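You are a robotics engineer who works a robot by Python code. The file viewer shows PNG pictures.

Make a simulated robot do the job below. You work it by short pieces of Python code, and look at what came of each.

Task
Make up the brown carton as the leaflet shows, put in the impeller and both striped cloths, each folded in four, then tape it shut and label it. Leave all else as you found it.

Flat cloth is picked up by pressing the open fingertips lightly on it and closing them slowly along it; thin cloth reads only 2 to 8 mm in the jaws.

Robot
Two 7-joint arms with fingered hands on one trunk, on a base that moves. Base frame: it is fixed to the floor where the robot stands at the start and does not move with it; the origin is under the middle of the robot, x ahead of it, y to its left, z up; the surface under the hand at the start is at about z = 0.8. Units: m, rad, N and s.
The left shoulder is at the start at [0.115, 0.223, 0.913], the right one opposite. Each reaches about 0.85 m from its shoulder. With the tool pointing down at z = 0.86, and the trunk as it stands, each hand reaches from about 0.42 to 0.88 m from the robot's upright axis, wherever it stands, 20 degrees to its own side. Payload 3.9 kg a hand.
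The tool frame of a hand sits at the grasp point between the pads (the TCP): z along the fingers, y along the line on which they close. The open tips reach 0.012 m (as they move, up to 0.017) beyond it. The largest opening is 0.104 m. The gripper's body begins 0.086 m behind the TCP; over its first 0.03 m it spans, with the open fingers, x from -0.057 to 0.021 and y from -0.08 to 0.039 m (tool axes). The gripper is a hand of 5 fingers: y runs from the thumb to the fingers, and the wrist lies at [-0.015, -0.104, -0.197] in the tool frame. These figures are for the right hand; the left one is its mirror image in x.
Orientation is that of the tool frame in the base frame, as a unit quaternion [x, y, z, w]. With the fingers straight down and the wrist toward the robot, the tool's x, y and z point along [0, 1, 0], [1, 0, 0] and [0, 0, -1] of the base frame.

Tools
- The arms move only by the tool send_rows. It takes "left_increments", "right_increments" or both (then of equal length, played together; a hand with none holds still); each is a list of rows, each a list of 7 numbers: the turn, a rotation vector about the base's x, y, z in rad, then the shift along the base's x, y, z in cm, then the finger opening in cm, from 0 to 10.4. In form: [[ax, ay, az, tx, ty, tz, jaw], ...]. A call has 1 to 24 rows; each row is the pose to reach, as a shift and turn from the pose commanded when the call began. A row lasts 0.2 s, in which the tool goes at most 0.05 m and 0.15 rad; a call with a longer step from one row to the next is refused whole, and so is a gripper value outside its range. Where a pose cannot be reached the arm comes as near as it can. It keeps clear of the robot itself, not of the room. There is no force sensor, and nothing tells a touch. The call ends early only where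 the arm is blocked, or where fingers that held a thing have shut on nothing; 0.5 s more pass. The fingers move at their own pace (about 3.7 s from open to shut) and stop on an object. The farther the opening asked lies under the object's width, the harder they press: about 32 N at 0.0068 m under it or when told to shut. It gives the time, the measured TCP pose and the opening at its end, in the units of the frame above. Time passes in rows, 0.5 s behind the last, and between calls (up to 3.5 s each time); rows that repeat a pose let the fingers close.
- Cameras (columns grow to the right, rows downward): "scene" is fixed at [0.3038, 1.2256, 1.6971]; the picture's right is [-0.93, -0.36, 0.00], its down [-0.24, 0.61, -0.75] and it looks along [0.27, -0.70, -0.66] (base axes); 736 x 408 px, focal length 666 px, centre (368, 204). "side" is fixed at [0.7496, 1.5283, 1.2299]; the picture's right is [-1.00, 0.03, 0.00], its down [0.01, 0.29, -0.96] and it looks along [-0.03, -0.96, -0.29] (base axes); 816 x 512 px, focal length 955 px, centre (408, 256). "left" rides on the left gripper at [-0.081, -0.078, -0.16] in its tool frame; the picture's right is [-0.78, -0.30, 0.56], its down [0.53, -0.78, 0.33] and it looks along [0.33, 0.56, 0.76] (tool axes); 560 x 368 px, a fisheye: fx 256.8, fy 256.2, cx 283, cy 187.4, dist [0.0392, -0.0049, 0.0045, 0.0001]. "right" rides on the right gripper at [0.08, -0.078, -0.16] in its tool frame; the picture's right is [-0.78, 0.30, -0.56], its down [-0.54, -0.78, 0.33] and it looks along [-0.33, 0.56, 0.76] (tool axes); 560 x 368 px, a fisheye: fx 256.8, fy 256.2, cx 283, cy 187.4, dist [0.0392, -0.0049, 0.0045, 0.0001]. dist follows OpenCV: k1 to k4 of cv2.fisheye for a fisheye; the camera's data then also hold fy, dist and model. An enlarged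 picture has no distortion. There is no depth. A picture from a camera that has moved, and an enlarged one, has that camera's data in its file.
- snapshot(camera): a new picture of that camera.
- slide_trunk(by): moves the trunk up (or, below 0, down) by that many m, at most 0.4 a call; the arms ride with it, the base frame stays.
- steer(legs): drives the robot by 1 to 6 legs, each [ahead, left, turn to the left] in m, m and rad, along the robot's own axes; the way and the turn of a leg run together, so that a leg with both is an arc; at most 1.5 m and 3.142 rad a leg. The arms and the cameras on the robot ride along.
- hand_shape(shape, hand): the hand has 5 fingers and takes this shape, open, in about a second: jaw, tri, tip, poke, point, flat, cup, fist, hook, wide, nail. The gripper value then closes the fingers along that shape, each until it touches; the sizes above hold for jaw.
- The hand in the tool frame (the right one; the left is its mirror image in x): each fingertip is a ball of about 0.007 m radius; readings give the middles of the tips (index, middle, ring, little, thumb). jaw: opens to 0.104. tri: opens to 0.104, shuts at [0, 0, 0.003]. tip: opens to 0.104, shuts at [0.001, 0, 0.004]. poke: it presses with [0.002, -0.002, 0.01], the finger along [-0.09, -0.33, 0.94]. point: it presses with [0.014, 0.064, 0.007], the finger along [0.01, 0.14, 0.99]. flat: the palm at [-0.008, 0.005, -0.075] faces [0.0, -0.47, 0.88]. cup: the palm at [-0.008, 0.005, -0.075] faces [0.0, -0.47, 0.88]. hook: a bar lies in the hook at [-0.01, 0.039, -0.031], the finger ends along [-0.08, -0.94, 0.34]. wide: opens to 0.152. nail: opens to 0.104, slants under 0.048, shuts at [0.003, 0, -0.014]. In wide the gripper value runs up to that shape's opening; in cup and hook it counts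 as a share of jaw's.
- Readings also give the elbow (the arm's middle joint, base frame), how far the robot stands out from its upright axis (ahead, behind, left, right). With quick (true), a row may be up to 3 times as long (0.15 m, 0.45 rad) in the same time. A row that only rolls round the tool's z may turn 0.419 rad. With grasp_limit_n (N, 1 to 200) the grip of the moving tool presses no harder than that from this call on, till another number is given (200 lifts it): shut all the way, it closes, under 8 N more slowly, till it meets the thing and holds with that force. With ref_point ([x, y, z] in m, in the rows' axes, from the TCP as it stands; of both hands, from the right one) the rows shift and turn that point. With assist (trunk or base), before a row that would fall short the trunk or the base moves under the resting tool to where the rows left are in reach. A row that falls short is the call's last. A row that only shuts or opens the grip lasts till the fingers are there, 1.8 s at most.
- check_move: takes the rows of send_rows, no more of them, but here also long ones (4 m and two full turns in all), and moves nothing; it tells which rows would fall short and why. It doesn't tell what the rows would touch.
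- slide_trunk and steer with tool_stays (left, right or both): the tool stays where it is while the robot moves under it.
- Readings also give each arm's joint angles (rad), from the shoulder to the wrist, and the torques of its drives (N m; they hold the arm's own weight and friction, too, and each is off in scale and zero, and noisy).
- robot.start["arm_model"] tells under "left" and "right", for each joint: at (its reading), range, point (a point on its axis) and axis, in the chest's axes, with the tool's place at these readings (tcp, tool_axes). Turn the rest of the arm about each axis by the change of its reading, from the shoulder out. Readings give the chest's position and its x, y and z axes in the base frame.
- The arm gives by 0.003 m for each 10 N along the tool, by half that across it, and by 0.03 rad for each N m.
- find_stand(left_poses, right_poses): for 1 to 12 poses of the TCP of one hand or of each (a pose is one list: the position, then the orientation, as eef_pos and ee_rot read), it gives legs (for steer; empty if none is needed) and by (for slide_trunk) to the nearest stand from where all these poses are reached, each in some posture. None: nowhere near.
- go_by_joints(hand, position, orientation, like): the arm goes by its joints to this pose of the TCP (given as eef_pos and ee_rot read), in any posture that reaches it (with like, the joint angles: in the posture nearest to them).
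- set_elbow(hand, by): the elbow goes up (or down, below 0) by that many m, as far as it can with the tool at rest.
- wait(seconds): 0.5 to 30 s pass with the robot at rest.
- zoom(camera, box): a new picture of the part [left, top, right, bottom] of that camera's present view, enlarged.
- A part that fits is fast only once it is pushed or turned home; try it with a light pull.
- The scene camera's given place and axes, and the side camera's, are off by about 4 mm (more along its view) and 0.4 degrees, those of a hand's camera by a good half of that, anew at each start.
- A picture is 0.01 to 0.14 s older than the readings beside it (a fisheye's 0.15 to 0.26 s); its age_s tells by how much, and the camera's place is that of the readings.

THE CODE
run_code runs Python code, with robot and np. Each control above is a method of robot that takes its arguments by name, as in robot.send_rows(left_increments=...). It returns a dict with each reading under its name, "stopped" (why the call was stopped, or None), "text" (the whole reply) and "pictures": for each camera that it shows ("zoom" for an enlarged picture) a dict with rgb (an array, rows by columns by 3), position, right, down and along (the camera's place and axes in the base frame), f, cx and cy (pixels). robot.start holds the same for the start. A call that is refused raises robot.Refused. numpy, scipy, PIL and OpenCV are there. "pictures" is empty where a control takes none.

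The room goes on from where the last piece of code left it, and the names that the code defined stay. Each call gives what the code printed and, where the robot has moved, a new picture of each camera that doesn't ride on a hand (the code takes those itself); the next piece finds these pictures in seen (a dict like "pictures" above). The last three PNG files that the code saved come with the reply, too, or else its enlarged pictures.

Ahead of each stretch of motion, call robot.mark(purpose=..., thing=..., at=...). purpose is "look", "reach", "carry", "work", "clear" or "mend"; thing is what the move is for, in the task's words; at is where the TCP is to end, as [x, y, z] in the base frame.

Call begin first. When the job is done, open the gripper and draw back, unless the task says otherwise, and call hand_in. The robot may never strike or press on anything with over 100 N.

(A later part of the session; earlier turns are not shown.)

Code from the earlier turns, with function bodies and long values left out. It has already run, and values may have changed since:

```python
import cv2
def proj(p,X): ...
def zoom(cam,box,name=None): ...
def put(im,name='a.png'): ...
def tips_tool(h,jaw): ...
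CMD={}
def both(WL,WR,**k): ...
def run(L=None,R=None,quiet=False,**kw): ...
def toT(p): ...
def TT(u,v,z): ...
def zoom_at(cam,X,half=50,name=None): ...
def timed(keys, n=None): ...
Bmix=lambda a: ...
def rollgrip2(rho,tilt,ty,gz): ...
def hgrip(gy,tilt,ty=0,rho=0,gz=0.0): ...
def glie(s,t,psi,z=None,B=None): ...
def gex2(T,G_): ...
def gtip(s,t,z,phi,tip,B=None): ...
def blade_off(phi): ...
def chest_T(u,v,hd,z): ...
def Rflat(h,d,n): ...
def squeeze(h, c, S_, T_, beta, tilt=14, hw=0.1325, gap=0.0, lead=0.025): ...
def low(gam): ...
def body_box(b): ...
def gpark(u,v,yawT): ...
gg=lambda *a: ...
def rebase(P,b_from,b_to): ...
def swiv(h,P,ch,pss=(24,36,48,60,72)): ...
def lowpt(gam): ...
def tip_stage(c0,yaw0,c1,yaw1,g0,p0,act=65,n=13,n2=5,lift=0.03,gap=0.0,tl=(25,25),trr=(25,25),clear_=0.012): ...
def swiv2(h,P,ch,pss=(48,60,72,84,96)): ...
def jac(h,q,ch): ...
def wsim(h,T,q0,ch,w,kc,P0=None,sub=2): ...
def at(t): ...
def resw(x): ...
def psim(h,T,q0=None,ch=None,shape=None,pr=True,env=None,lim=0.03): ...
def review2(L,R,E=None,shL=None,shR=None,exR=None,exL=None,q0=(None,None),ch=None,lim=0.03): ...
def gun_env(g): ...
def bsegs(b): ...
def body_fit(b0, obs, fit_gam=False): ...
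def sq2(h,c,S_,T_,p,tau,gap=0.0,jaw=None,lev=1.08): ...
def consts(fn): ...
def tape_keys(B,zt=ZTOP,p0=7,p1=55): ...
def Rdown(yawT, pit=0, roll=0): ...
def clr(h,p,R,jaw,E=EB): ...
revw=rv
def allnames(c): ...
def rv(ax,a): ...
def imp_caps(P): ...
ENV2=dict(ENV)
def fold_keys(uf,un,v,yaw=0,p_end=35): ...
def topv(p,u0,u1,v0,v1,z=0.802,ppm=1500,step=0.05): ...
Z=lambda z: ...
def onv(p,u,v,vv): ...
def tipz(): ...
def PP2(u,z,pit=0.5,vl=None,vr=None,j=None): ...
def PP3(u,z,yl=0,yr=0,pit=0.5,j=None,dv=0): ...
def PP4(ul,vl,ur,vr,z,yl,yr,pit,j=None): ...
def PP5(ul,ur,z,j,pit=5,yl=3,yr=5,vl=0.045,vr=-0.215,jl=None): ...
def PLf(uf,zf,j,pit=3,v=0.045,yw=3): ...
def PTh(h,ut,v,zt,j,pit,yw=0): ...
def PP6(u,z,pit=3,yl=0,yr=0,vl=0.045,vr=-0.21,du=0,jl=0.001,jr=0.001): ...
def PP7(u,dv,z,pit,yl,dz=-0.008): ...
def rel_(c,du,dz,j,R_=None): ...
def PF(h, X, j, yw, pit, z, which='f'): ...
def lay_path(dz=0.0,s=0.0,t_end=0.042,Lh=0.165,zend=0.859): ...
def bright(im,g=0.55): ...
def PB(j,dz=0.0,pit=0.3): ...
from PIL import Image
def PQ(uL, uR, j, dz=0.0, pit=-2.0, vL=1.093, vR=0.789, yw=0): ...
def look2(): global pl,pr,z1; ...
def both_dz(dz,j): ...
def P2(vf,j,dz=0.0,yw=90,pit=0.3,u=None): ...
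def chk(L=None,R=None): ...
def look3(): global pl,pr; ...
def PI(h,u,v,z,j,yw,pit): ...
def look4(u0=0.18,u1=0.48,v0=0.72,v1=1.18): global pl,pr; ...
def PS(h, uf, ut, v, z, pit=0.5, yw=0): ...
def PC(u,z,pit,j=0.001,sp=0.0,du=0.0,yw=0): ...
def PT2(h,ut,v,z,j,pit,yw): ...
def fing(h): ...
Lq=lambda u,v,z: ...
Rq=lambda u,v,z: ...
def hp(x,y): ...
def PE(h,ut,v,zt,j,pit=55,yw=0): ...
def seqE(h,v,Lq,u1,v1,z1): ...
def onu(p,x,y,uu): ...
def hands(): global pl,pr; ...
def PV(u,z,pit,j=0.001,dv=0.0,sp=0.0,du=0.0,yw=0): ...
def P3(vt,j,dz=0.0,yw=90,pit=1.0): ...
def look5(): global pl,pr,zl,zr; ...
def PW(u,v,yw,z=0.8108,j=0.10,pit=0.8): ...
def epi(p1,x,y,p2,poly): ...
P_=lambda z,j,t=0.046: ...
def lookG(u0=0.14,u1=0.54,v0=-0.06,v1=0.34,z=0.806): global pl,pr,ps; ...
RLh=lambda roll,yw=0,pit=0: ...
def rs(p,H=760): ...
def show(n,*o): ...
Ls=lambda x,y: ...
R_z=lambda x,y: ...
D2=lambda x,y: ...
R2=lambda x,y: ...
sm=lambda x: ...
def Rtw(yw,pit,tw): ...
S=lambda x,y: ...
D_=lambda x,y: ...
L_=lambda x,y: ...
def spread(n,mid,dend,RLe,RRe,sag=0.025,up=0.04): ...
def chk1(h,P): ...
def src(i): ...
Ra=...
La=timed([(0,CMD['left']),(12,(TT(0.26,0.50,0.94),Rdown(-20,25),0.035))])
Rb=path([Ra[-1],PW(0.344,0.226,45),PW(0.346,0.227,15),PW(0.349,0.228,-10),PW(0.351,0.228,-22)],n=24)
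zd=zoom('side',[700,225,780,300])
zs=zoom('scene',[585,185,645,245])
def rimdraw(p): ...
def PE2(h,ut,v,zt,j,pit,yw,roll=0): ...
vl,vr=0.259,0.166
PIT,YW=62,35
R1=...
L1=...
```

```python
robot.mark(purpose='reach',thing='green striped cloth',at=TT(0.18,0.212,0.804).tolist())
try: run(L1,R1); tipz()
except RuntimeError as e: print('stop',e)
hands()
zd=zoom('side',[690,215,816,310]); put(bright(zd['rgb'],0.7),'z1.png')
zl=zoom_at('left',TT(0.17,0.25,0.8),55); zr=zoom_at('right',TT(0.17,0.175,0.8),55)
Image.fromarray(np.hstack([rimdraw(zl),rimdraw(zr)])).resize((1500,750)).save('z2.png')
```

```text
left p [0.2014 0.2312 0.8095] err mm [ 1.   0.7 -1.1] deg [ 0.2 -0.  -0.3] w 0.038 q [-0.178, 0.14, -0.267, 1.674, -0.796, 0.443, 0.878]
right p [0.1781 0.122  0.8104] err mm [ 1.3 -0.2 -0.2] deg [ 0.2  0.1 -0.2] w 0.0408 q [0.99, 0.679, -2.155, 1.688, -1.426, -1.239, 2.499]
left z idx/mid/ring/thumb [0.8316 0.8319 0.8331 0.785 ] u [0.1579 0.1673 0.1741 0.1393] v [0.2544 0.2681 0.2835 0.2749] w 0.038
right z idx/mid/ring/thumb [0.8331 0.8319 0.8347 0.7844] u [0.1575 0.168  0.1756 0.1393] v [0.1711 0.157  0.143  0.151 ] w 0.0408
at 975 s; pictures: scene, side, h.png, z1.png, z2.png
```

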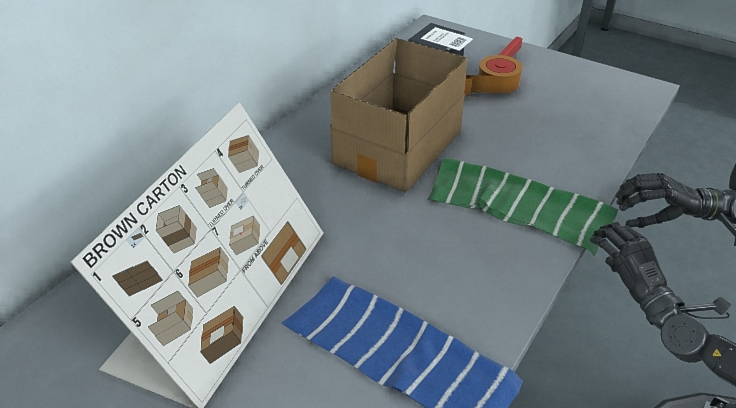

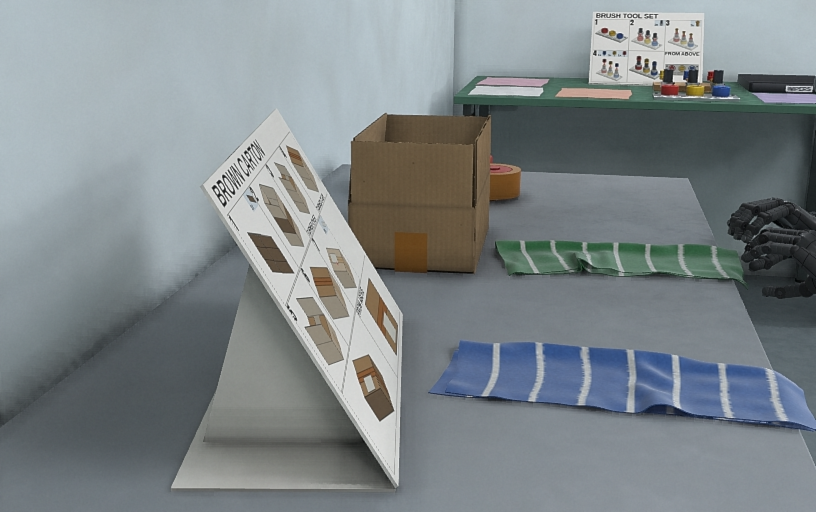

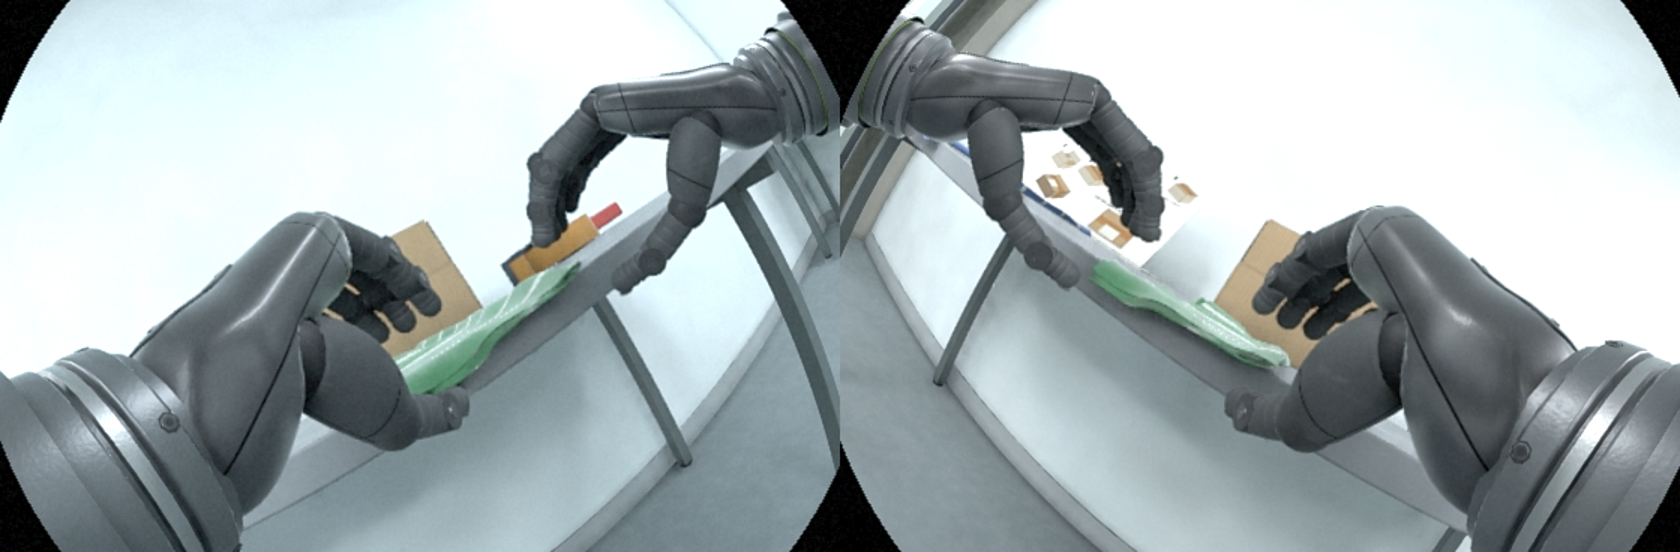

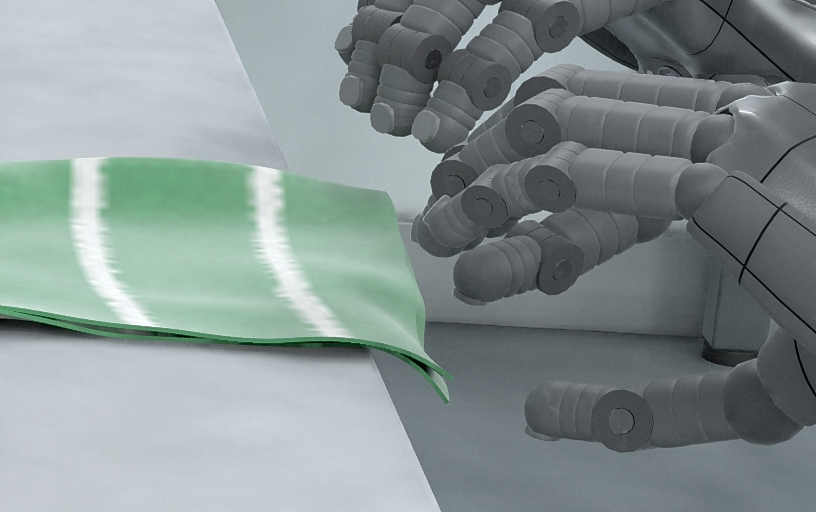

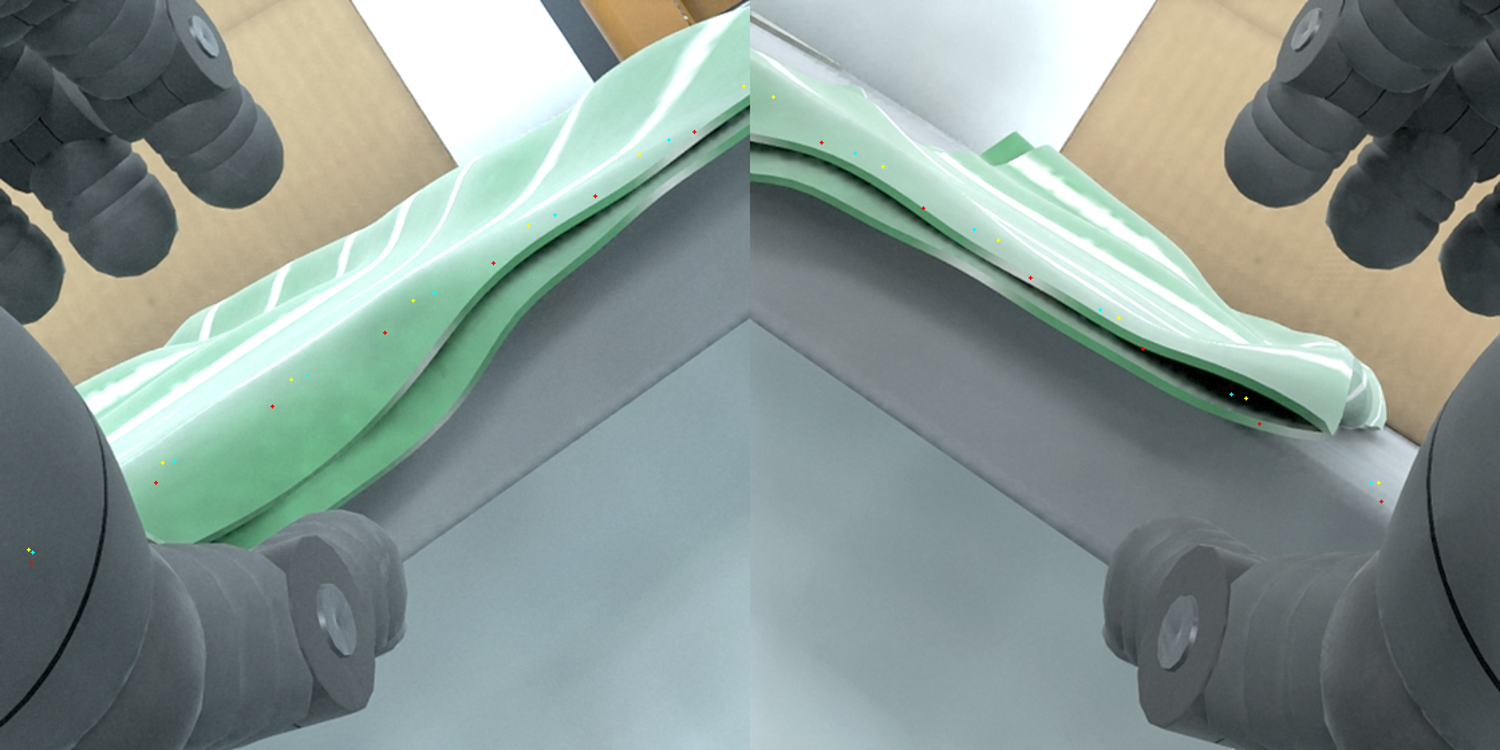

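```python
def rim(h,v,dv,zl=0.774):
    return [PE2(h,0.147,v+dv*0.7,zl+0.003,0.04,PIT,YW),PE2(h,0.16,v+dv*0.3,zl,0.04,PIT,YW),PE2(h,0.171,v,zl,0.038,PIT,YW),PE2(h,0.175,v,zl+0.002,0.034,PIT,YW),PE2(h,0.1755,v,0.782,0.028,PIT,YW),PE2(h,0.1755,v,0.787,0.022,PIT,YW),PE2(h,0.1755,v,0.791,0.016,PIT,YW),PE2(h,0.1755,v,0.794,0.010,PIT,YW),PE2(h,0.1755,v,0.797,0.001,PIT,YW),PE2(h,0.1755,v,0.797,0.001,PIT,YW)]
L1=rim('left',vl,0.015); R1=rim('right',vr,-0.015,0.777)
try: run(L1,R1); tipz()
except RuntimeError as e: print('stop',e)
hands()
zd=zoom('side',[690,215,816,310]); put(bright(zd['rgb'],0.7),'z1.png')
zl=zoom_at('left',TT(0.175,0.25,0.8),55); zr=zoom_at('right',TT(0.175,0.175,0.8),55)
Image.fromarray(np.hstack([rs(zl),rs(zr)])).save('z2.png')
```

```text
left p [0.2287 0.2157 0.8061] err mm [1.1 1.  0.2] deg [ 0.  -0.1 -0.2] w 0.0 q [-0.089, 0.098, -0.264, 1.578, -0.829, 0.457, 0.897]
right p [0.2089 0.1251 0.8065] err mm [ 0.8 -0.2  0.6] deg [ 0.2 -0.  -0.1] w 0.0 q [1.012, 0.621, -2.143, 1.595, -1.395, -1.21, 2.552]
left z idx/mid/ring/thumb [0.8076 0.8095 0.809  0.7935] u [0.1782 0.1899 0.1954 0.1755] v [0.2499 0.2638 0.2801 0.261 ] w 0.0
right z idx/mid/ring/thumb [0.8093 0.8101 0.8076 0.7957] u [0.1804 0.1894 0.1927 0.1754] v [0.1756 0.1612 0.145  0.1661] w 0.0
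at 978 s; pictures: scene, side, h.png, z1.png, z2.png
```

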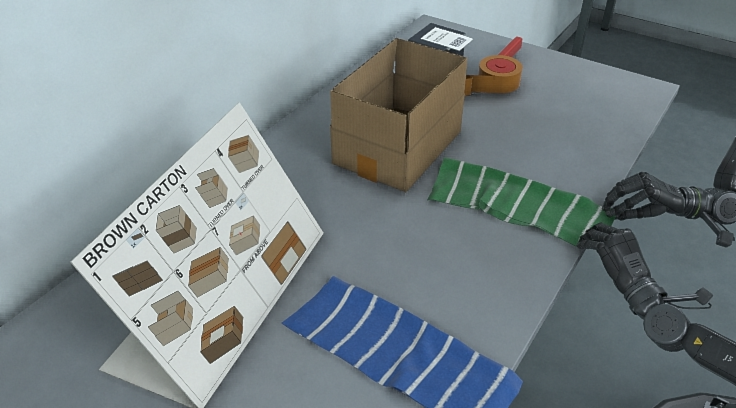

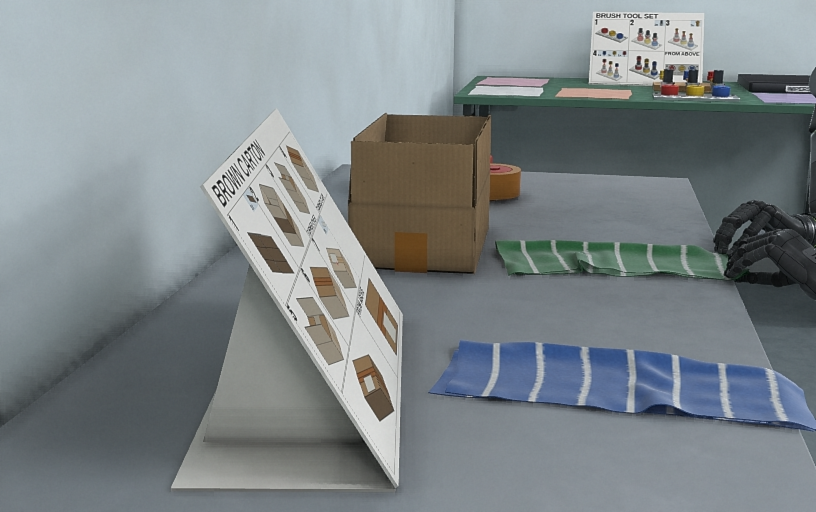

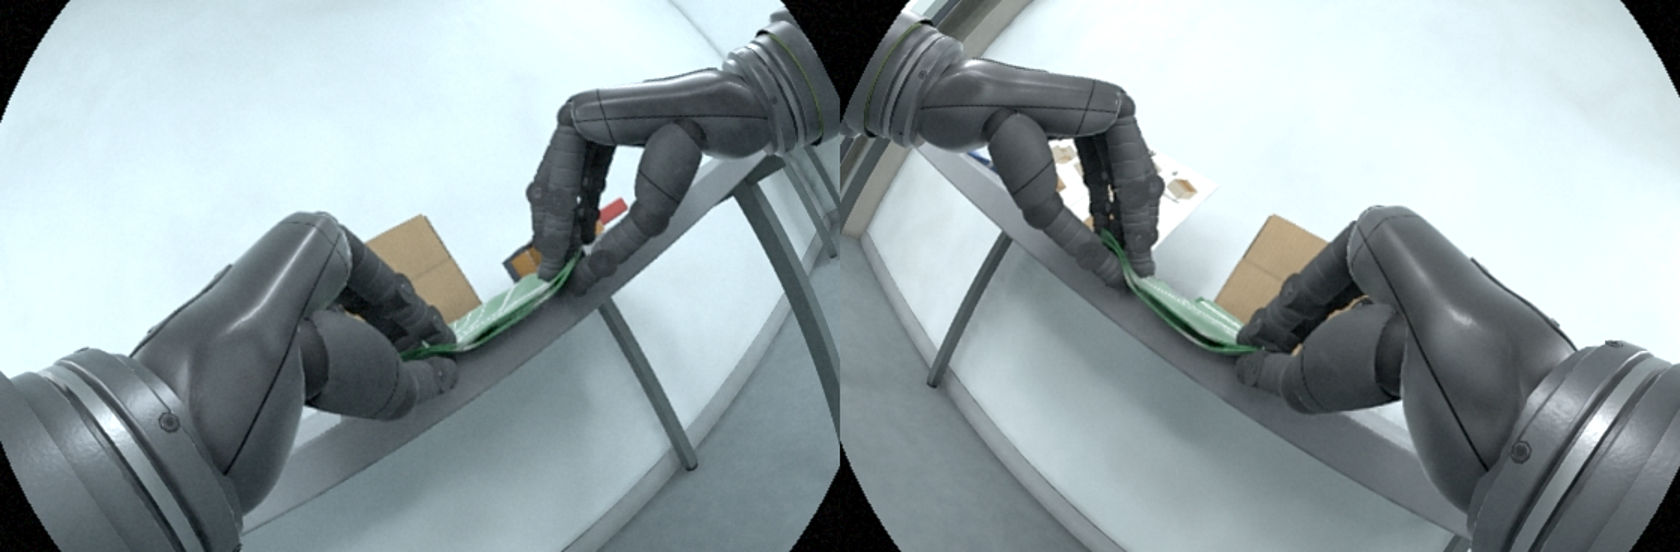

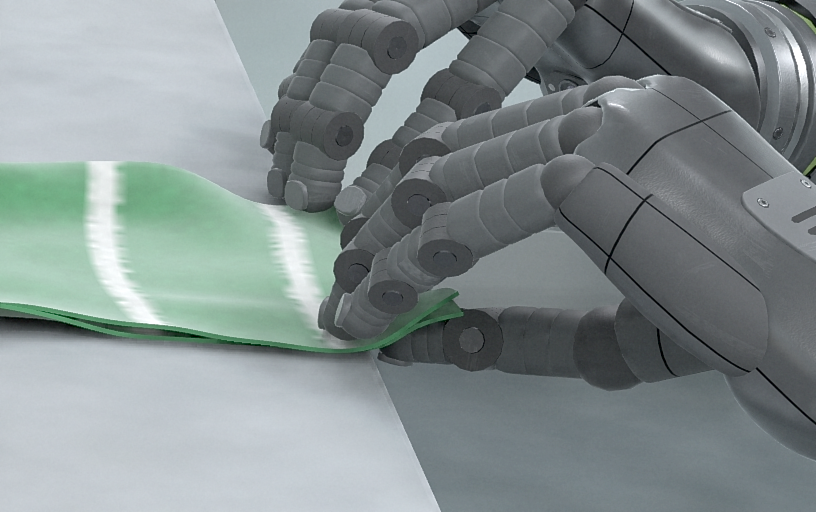

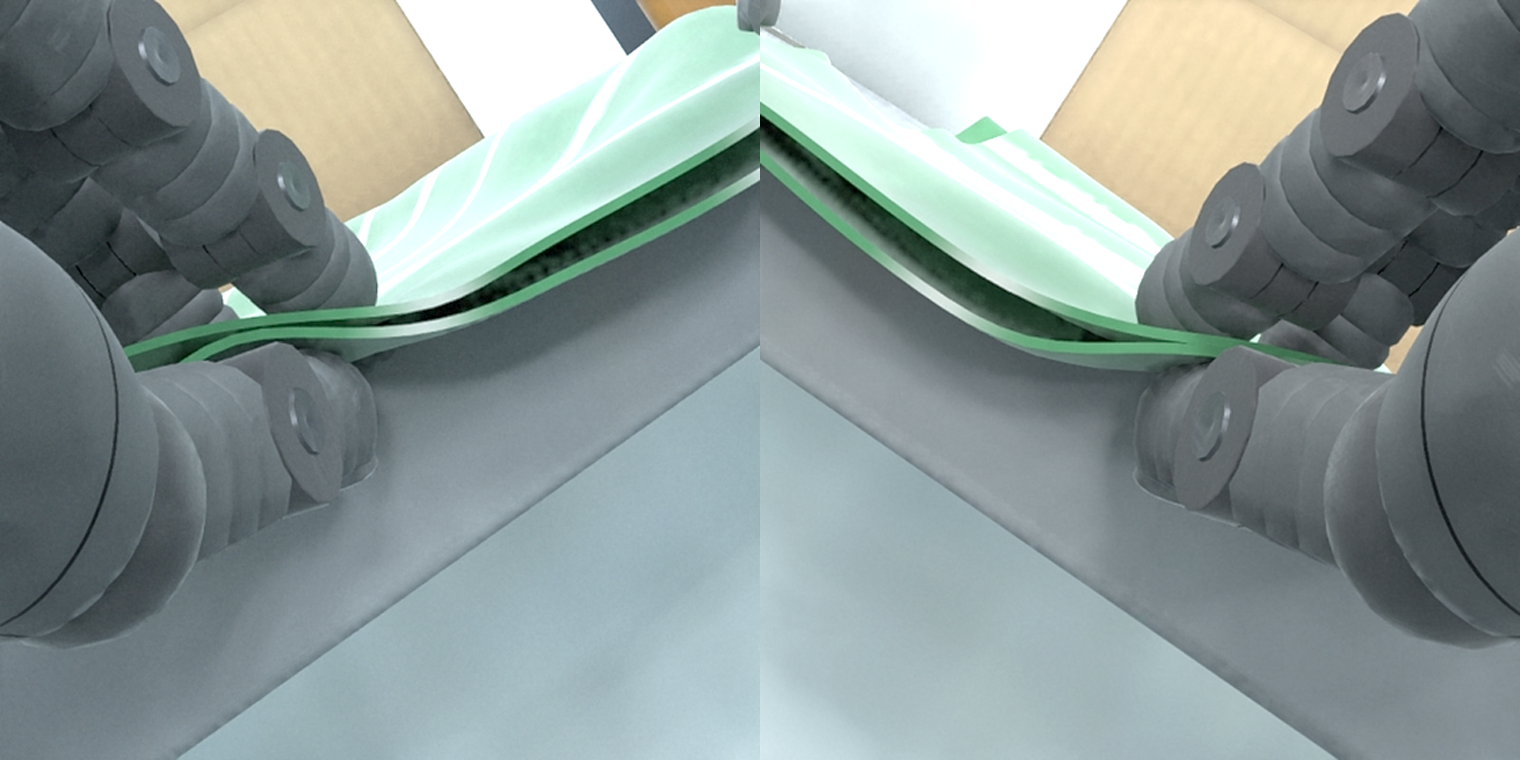

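```python
aL,aR=toT(CMD['left'][0]),toT(CMD['right'][0]); print(aL,aR)
vL_,vR_=aL[1],aR[1]
def PT(u,z,pit,yw,roll,j=0.001,dv=0.0,sp=0.0,du=0.0): return (TT(u,vL_+dv+sp,z),Rdown(-yw,pit,-roll),j),(TT(u+du,vR_+dv-sp,z),Rdown(yw,pit,roll),j)
K1=[PT(0.175,0.82,62,35,0),PT(0.18,0.87,56,30,6),PT(0.205,0.98,42,20,18),PT(0.23,1.09,28,13,27),PT(0.24,1.18,18,10,30)]
K2=[PT(0.243,1.16,17,10,30),PT(0.265,1.14,15,10,30),PT(0.32,1.098,13,10,30),PT(0.39,1.04,10,10,30),PT(0.458,0.983,8,10,30)]
K3=[PT(0.425,0.98,10,10,30),PT(0.368,0.937,18,14,26),PT(0.315,0.895,27,20,18),PT(0.277,0.857,36,27,9),PT(0.256,0.8225,45,35,0)]
La,Ra=both([k[0] for k in K1],[k[1] for k in K1],n=22)
_=revw(La,Ra,ENV2); chk(La,Ra)
Lx,Rx=both([k[0] for k in K1+K2+K3],[k[1] for k in K1+K2+K3],n=60); _=revw(Lx,Rx,ENV2)
```

```text
[0.1766 0.2582 0.8059] [0.1766 0.1668 0.8059]
left n 22 ikerr 0.0000 margin 0.39 (J4 row 11) elbow z min 0.866 q [ 1.42  0.65 -0.97  1.9   1.04 -1.13  1.11] {'table': (0.008, 0)}
right n 22 ikerr 0.0000 margin 0.27 (J3 row 21) elbow z min 1.033 q [ 2.43  0.69 -2.3   1.92  1.28 -0.33  1.53] {'table': (0.008, 0)}
 arms 0.058 row 4 chest 0.170 steps [0.02, 0.049] [0.02, 0.049]
  near: table:L 0.008@0, table:R 0.008@0
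every row is in reach
left fingertips at the last pose, as now bent (base frame): [[0.292, 0.192, 1.181], [0.301, 0.206, 1.171], [0.305, 0.222, 1.166], [0.311, 0.241, 1.169], [0.283, 0.203, 1.173]]
right fingertips at the last pose, as now bent (base frame): [[0.274, 0.118, 1.18], [0.278, 0.104, 1.172], [0.273, 0.088, 1.167], [0.274, 0.069, 1.17], [0.262, 0.114, 1.173]]
left n 60 ikerr 0.0000 margin 0.39 (J4 row 40) elbow z min 0.866 q [ 0.38  0.44 -0.78  1.58 -0.04 -0.13  0.6 ] {'table': (0.006, 59)}
right n 60 ikerr 0.0000 margin 0.31 (J3 row 23) elbow z min 0.931 q [ 0.41  0.55 -0.85  1.6  -0.49 -0.12  1.15] {'table': (0.006, 59)}
 arms 0.057 row 59 chest 0.170 steps [0.017, 0.054] [0.017, 0.054]
  near: table:L 0.006@59, table:R 0.006@59
at 978 s; pictures: scene, side
```

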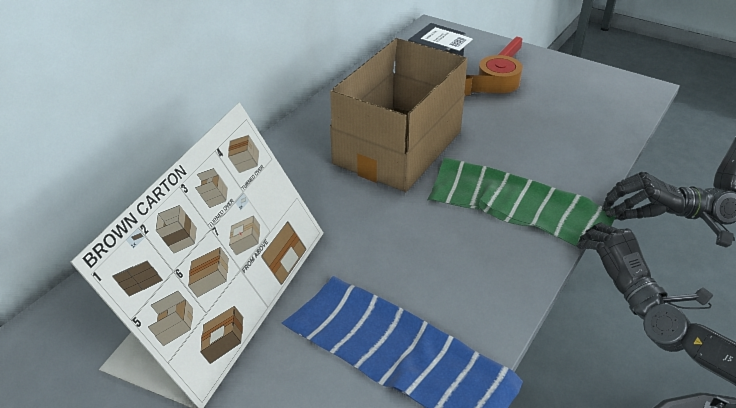

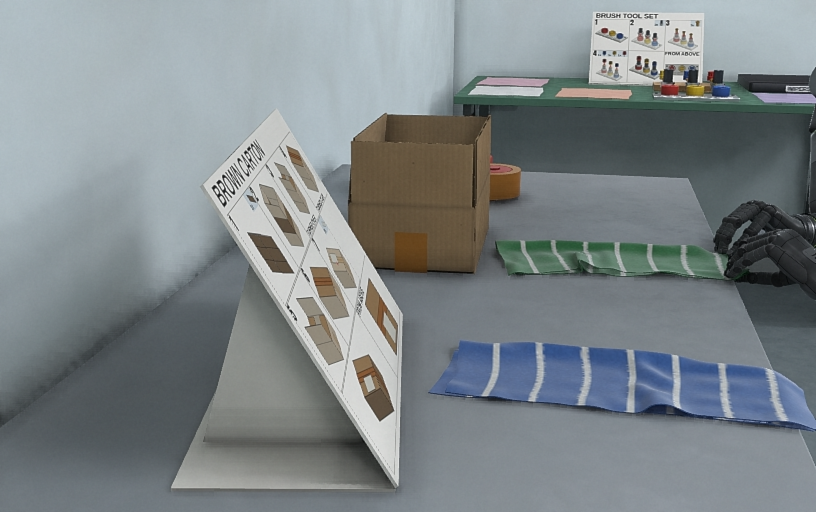

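```python
K1[0]=PT(0.173,0.822,62,35,0); K1[-1]=PT(0.24,1.19,18,10,30)
La,Ra=both([k[0] for k in K1],[k[1] for k in K1],n=24)
robot.mark(purpose='work',thing='green striped cloth',at=TT(0.24,0.212,1.19).tolist())
try: run(La,Ra)
except RuntimeError as e: print('stop',e)
hands()
```

```text
left p [0.2902 0.2021 1.1896] err mm [ 0.7  0.9 -0.4] deg [-0.1  0.1  0.1] w 0.0 q [1.47, 0.66, -1.0, 1.906, 1.07, -1.134, 1.134]
right p [0.2705 0.1115 1.1892] err mm [ 0.5 -0.3 -0.8] deg [0.2 0.2 0.2] w 0.0 q [2.63, 0.532, -2.557, 1.922, 1.223, -0.113, 1.745]
at 985 s; pictures: scene, side, h.png
```

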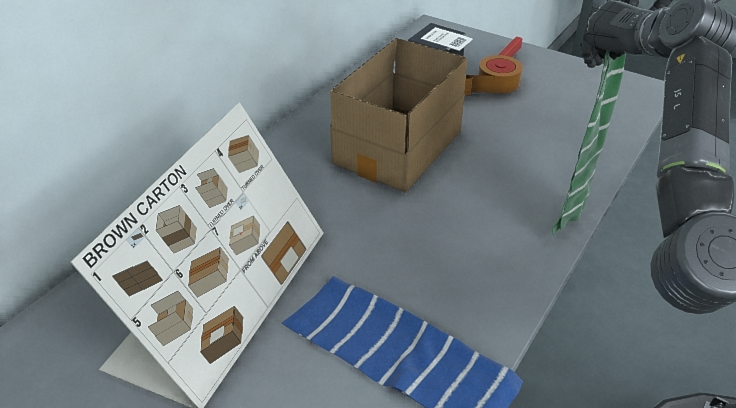

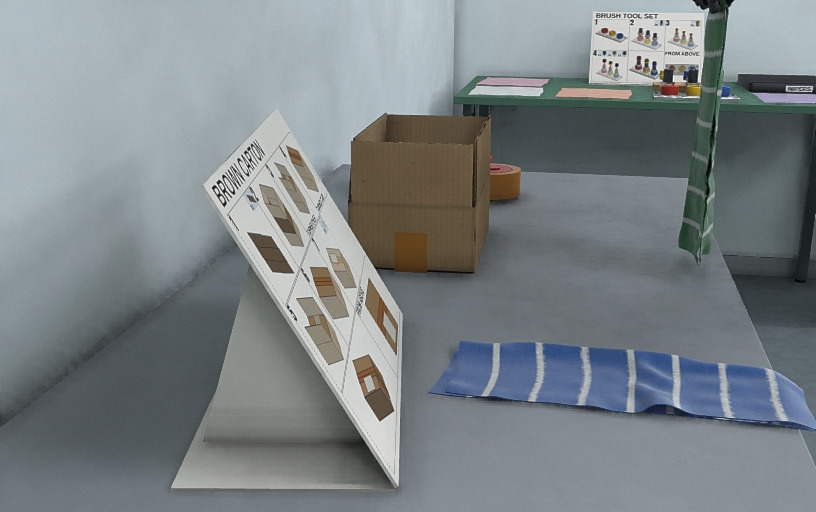

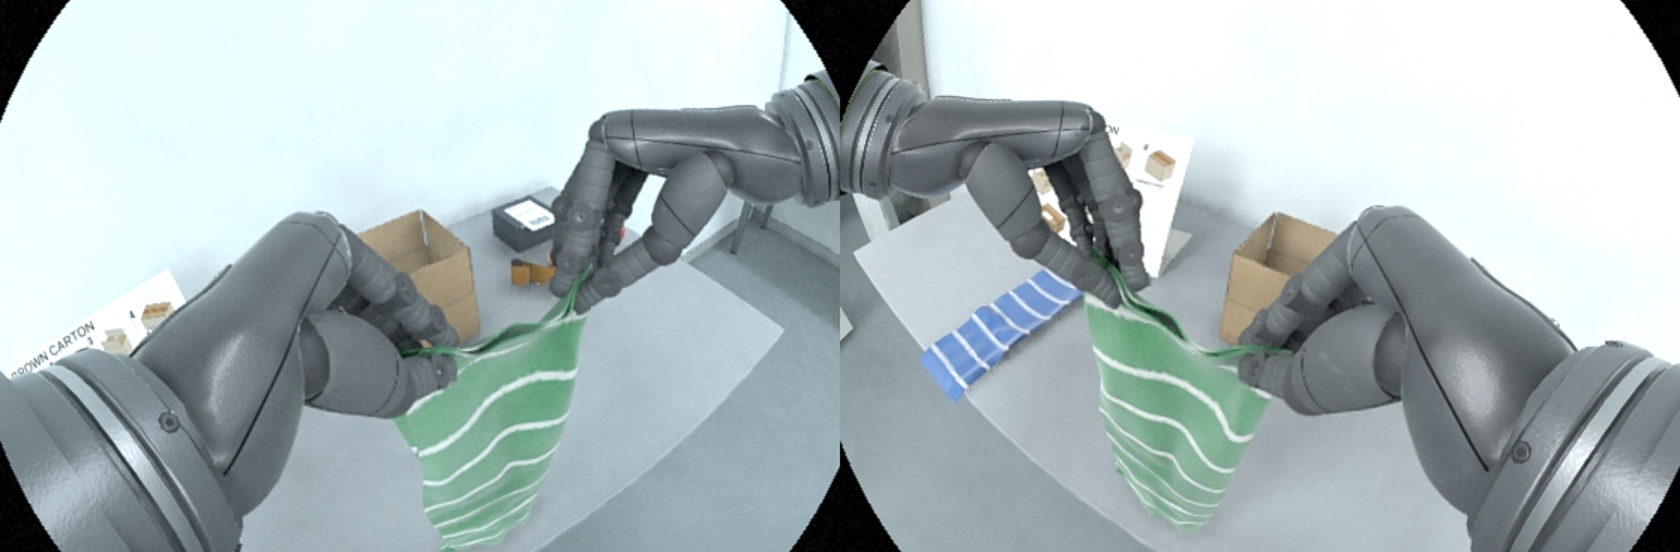

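```python
zd=zoom('side',[660,190,740,280]); zs=zoom('scene',[530,180,610,250])
Image.fromarray(np.hstack([rs(zs,600)[:,200:900],rs(zd,600)[:,200:800]])).save('z1.png')
zl=zoom('left',[250,270,380,368]); zr=zoom('right',[160,260,290,368]); Image.fromarray(np.hstack([rs(zl,600),rs(zr,600)])).save('z2.png')
```

```text
at 985 s; pictures: z1.png, z2.png
```

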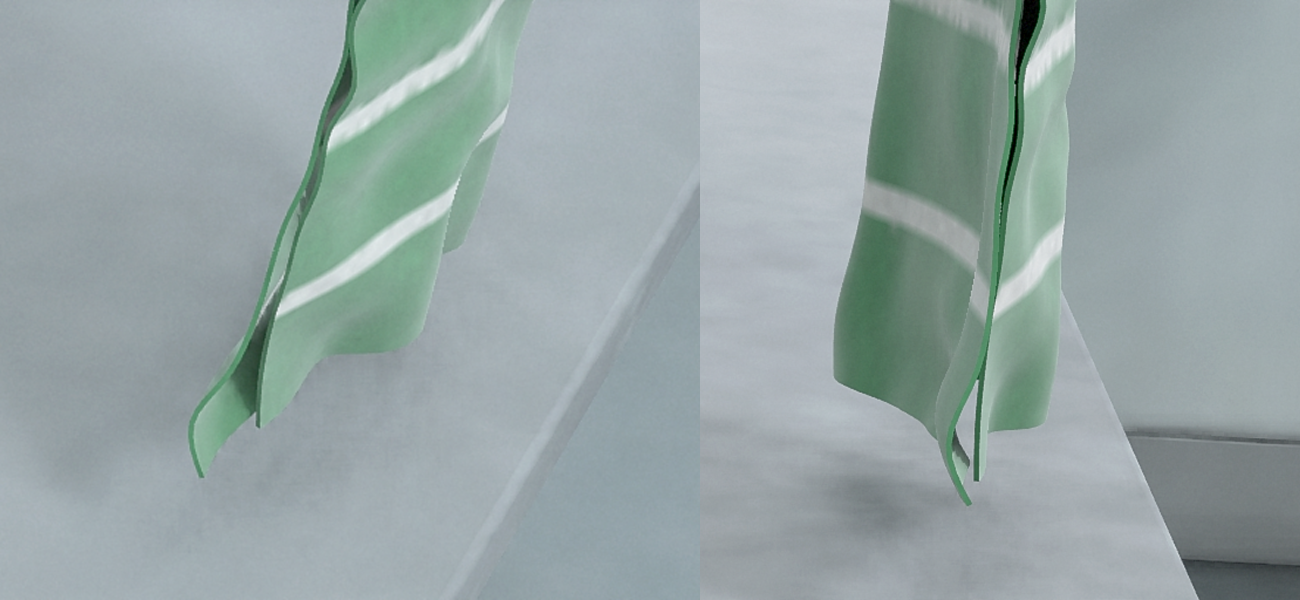

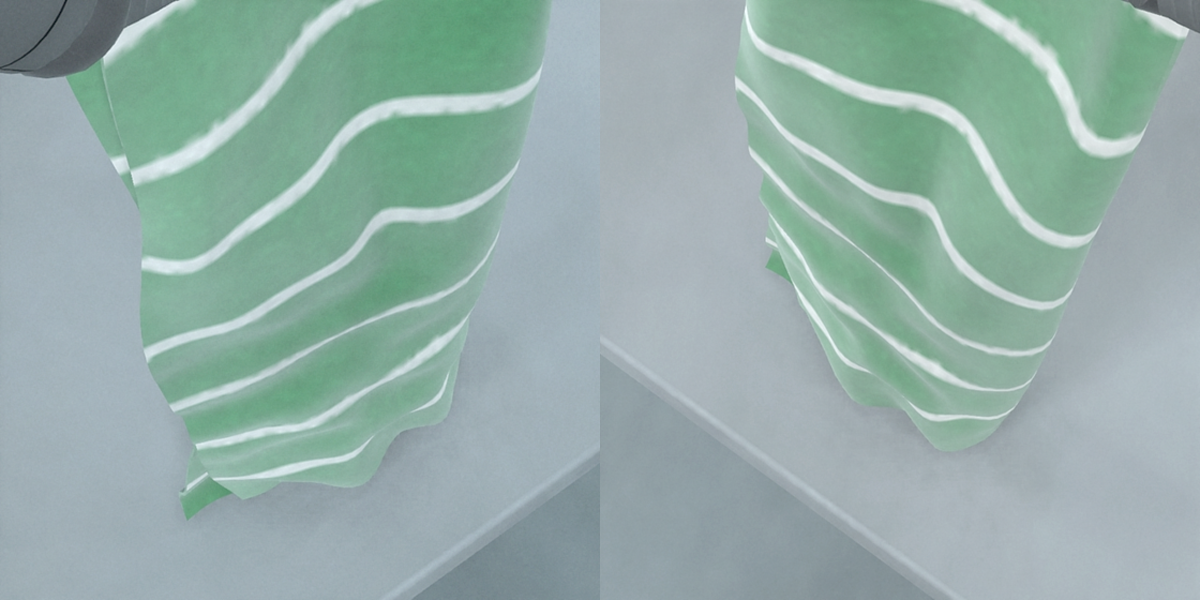

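```python
S=lambda x,y:(zs,(x+200)*408/600,y*408/600); D_=lambda x,y:(zd,(x-700+200)*512/600,y*512/600)
_=show('c',S(202,477),D_(968,504)); _=show('c2',S(260,427),D_(977,480))
K2=[PT(0.244,1.174,17,10,30),PT(0.264,1.153,15,10,30),PT(0.322,1.103,13,10,30),PT(0.392,1.042,10,10,30),PT(0.46,0.983,8,10,30)]
L1,R1=both([k[0] for k in K2],[k[1] for k in K2],n=24)
_=revw(L1,R1,ENV2)
robot.mark(purpose='work',thing='green striped cloth',at=TT(0.46,0.212,0.983).tolist())
try: run(L1,R1)
except RuntimeError as e: print('stop',e)
lookG(0.20,0.50,0.06,0.36,0.804); hands()
z1=zoom('side',[530,150,740,310]); put(bright(z1['rgb'],0.7),'z1.png')
```

```text
c [0.2437 0.3168 0.8269] [np.float64(0.3), np.float64(0.5)]
c2 [0.2394 0.2925 0.8251] [np.float64(0.4), np.float64(0.6)]
left n 24 ikerr 0.0000 margin 0.33 (J4 row 23) elbow z min 1.118 q [ 1.39  0.04 -0.95  0.37  1.44 -0.78  0.  ] {}
right n 24 ikerr 0.0000 margin -0.35 (J3 row 21) elbow z min 1.210 q [ 1.71  0.01 -2.88  0.46  0.62  0.6   2.63] {}
 arms 0.060 row 23 chest 0.244 steps [0.014, 0.017] [0.014, 0.017]
  near: 
left p [0.5048 0.155  0.982 ] err mm [ 0.3  0.7 -1. ] deg [ 0.1  0.2 -0.2] w 0.0 q [1.377, 0.08, -0.974, 0.45, 1.428, -0.784, 0.065]
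right p [0.4861 0.0648 0.9829] err mm [ 1.1 -0.1 -0.1] deg [0.1 0.2 0.1] w 0.0 q [1.508, 0.197, -1.602, 0.508, 2.087, -0.648, 0.005]
at 991 s; pictures: scene, side, a.png, h.png, z1.png
```

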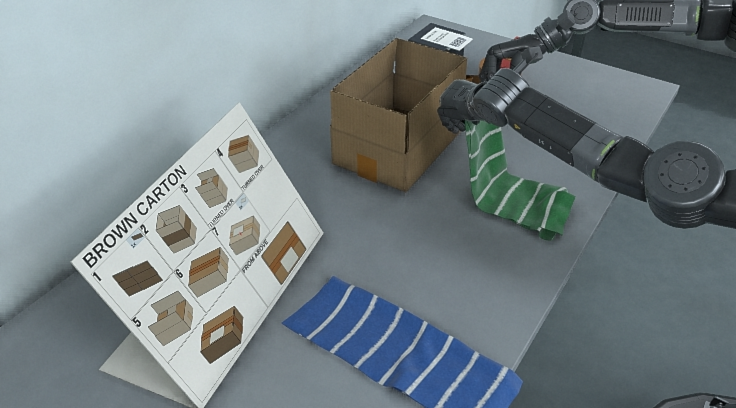

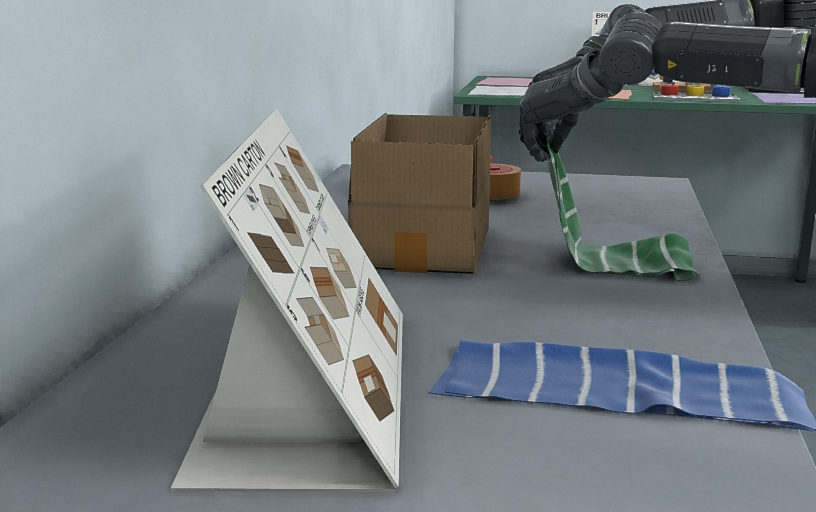

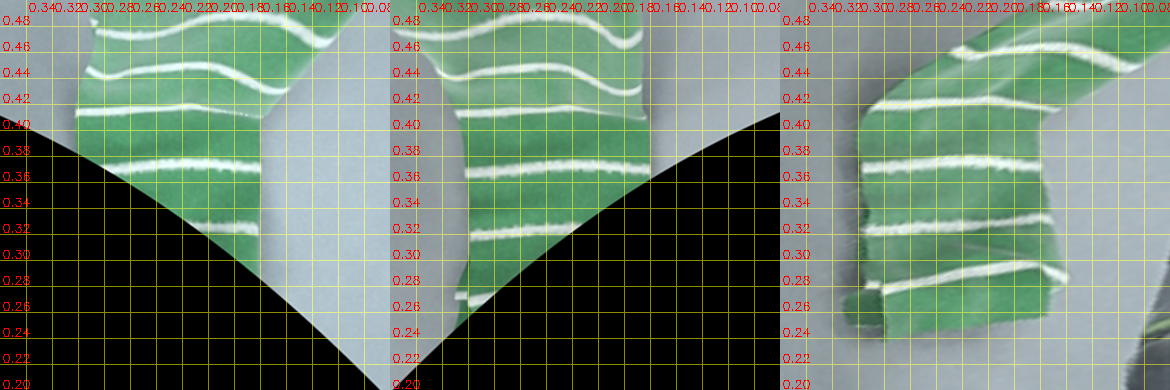

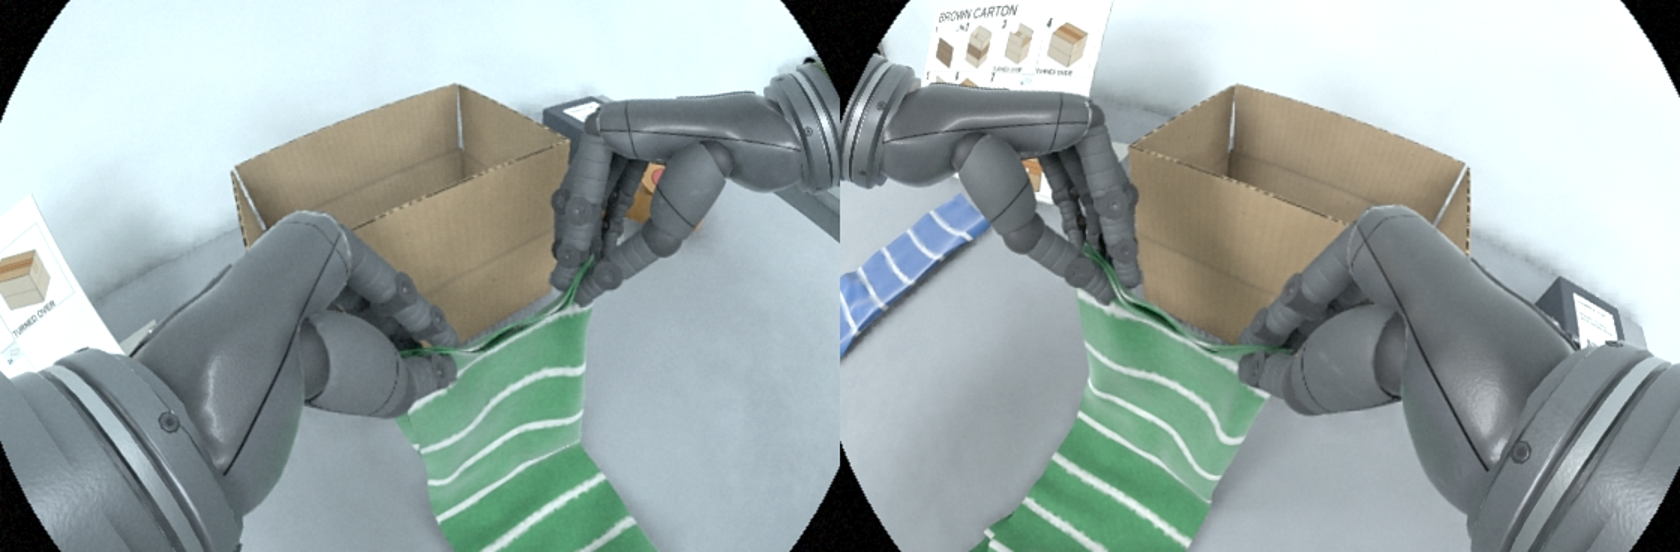

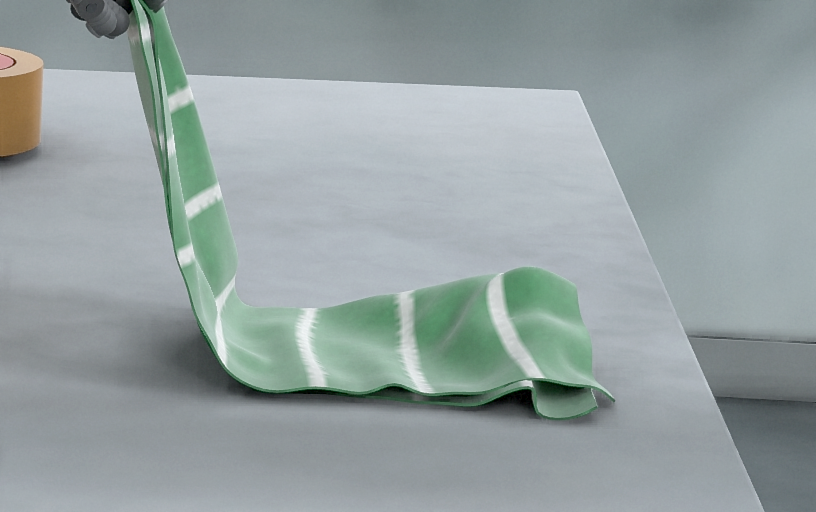

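```python
zd=zoom('side',[640,220,716,295]); zs=zoom('scene',[515,175,590,250])
Image.fromarray(np.hstack([rs(zs,700)[:,250:1050],rs(zd,700)[:,150:950]])).save('z1.png')
```

```text
at 991 s; pictures: z1.png
```

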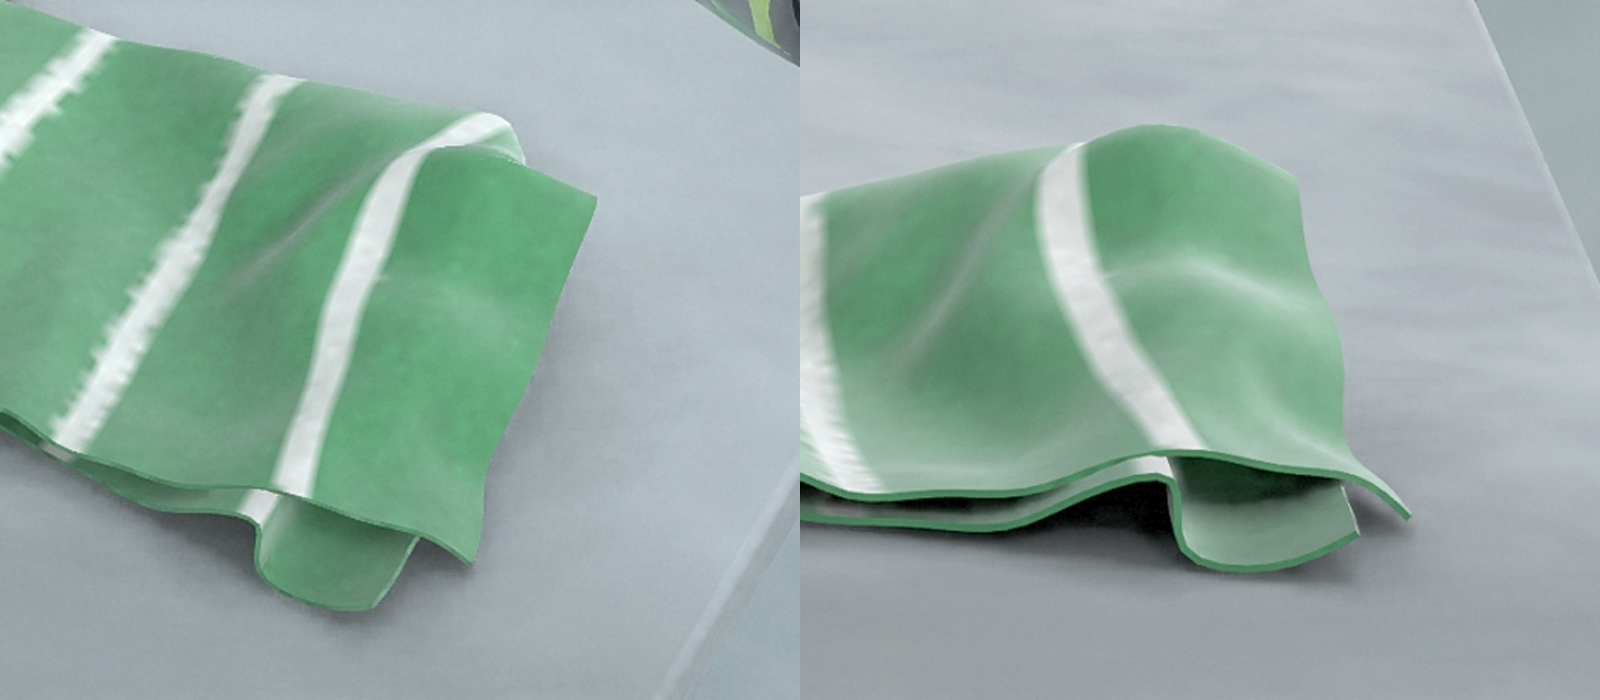

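```python
K3=[PT(0.425,0.98,10,10,30,dv=0.005),PT(0.366,0.937,18,14,26,dv=0.012),PT(0.312,0.895,27,20,18,dv=0.016),PT(0.274,0.86,36,27,9,dv=0.018)]
L1,R1=both([k[0] for k in K3],[k[1] for k in K3],n=18)
_=revw(L1,R1,ENV2)
robot.mark(purpose='work',thing='green striped cloth',at=TT(0.274,0.23,0.86).tolist())
try: run(L1,R1)
except RuntimeError as e: print('stop',e)
lookG(0.20,0.50,0.08,0.38,0.806); hands()
z1=zoom('side',[560,190,740,310]); put(bright(z1['rgb'],0.7),'z1.png')
```

```text
left n 18 ikerr 0.0000 margin 0.50 (J4 row 0) elbow z min 0.958 q [ 0.59  0.57 -0.91  1.67  0.25 -0.38  0.69] {}
right n 18 ikerr 0.0000 margin 0.51 (J3 row 6) elbow z min 1.002 q [ 0.8   0.66 -1.23  1.68 -0.15 -0.39  1.3 ] {}
 arms 0.058 row 17 chest 0.262 steps [0.016, 0.051] [0.016, 0.051]
  near: 
left p [0.3275 0.2125 0.8591] err mm [ 0.9  1.  -0.9] deg [-0.1  0.4  0.1] w 0.0 q [0.609, 0.585, -0.946, 1.67, 0.215, -0.37, 0.75]
right p [0.3074 0.1215 0.8593] err mm [ 0.3 -0.7 -0.7] deg [-0.1  0.1 -0.1] w 0.0 q [1.58, 0.496, -2.367, 1.679, 2.473, 0.74, -0.55]
at 996 s; pictures: scene, side, a.png, h.png, z1.png
```

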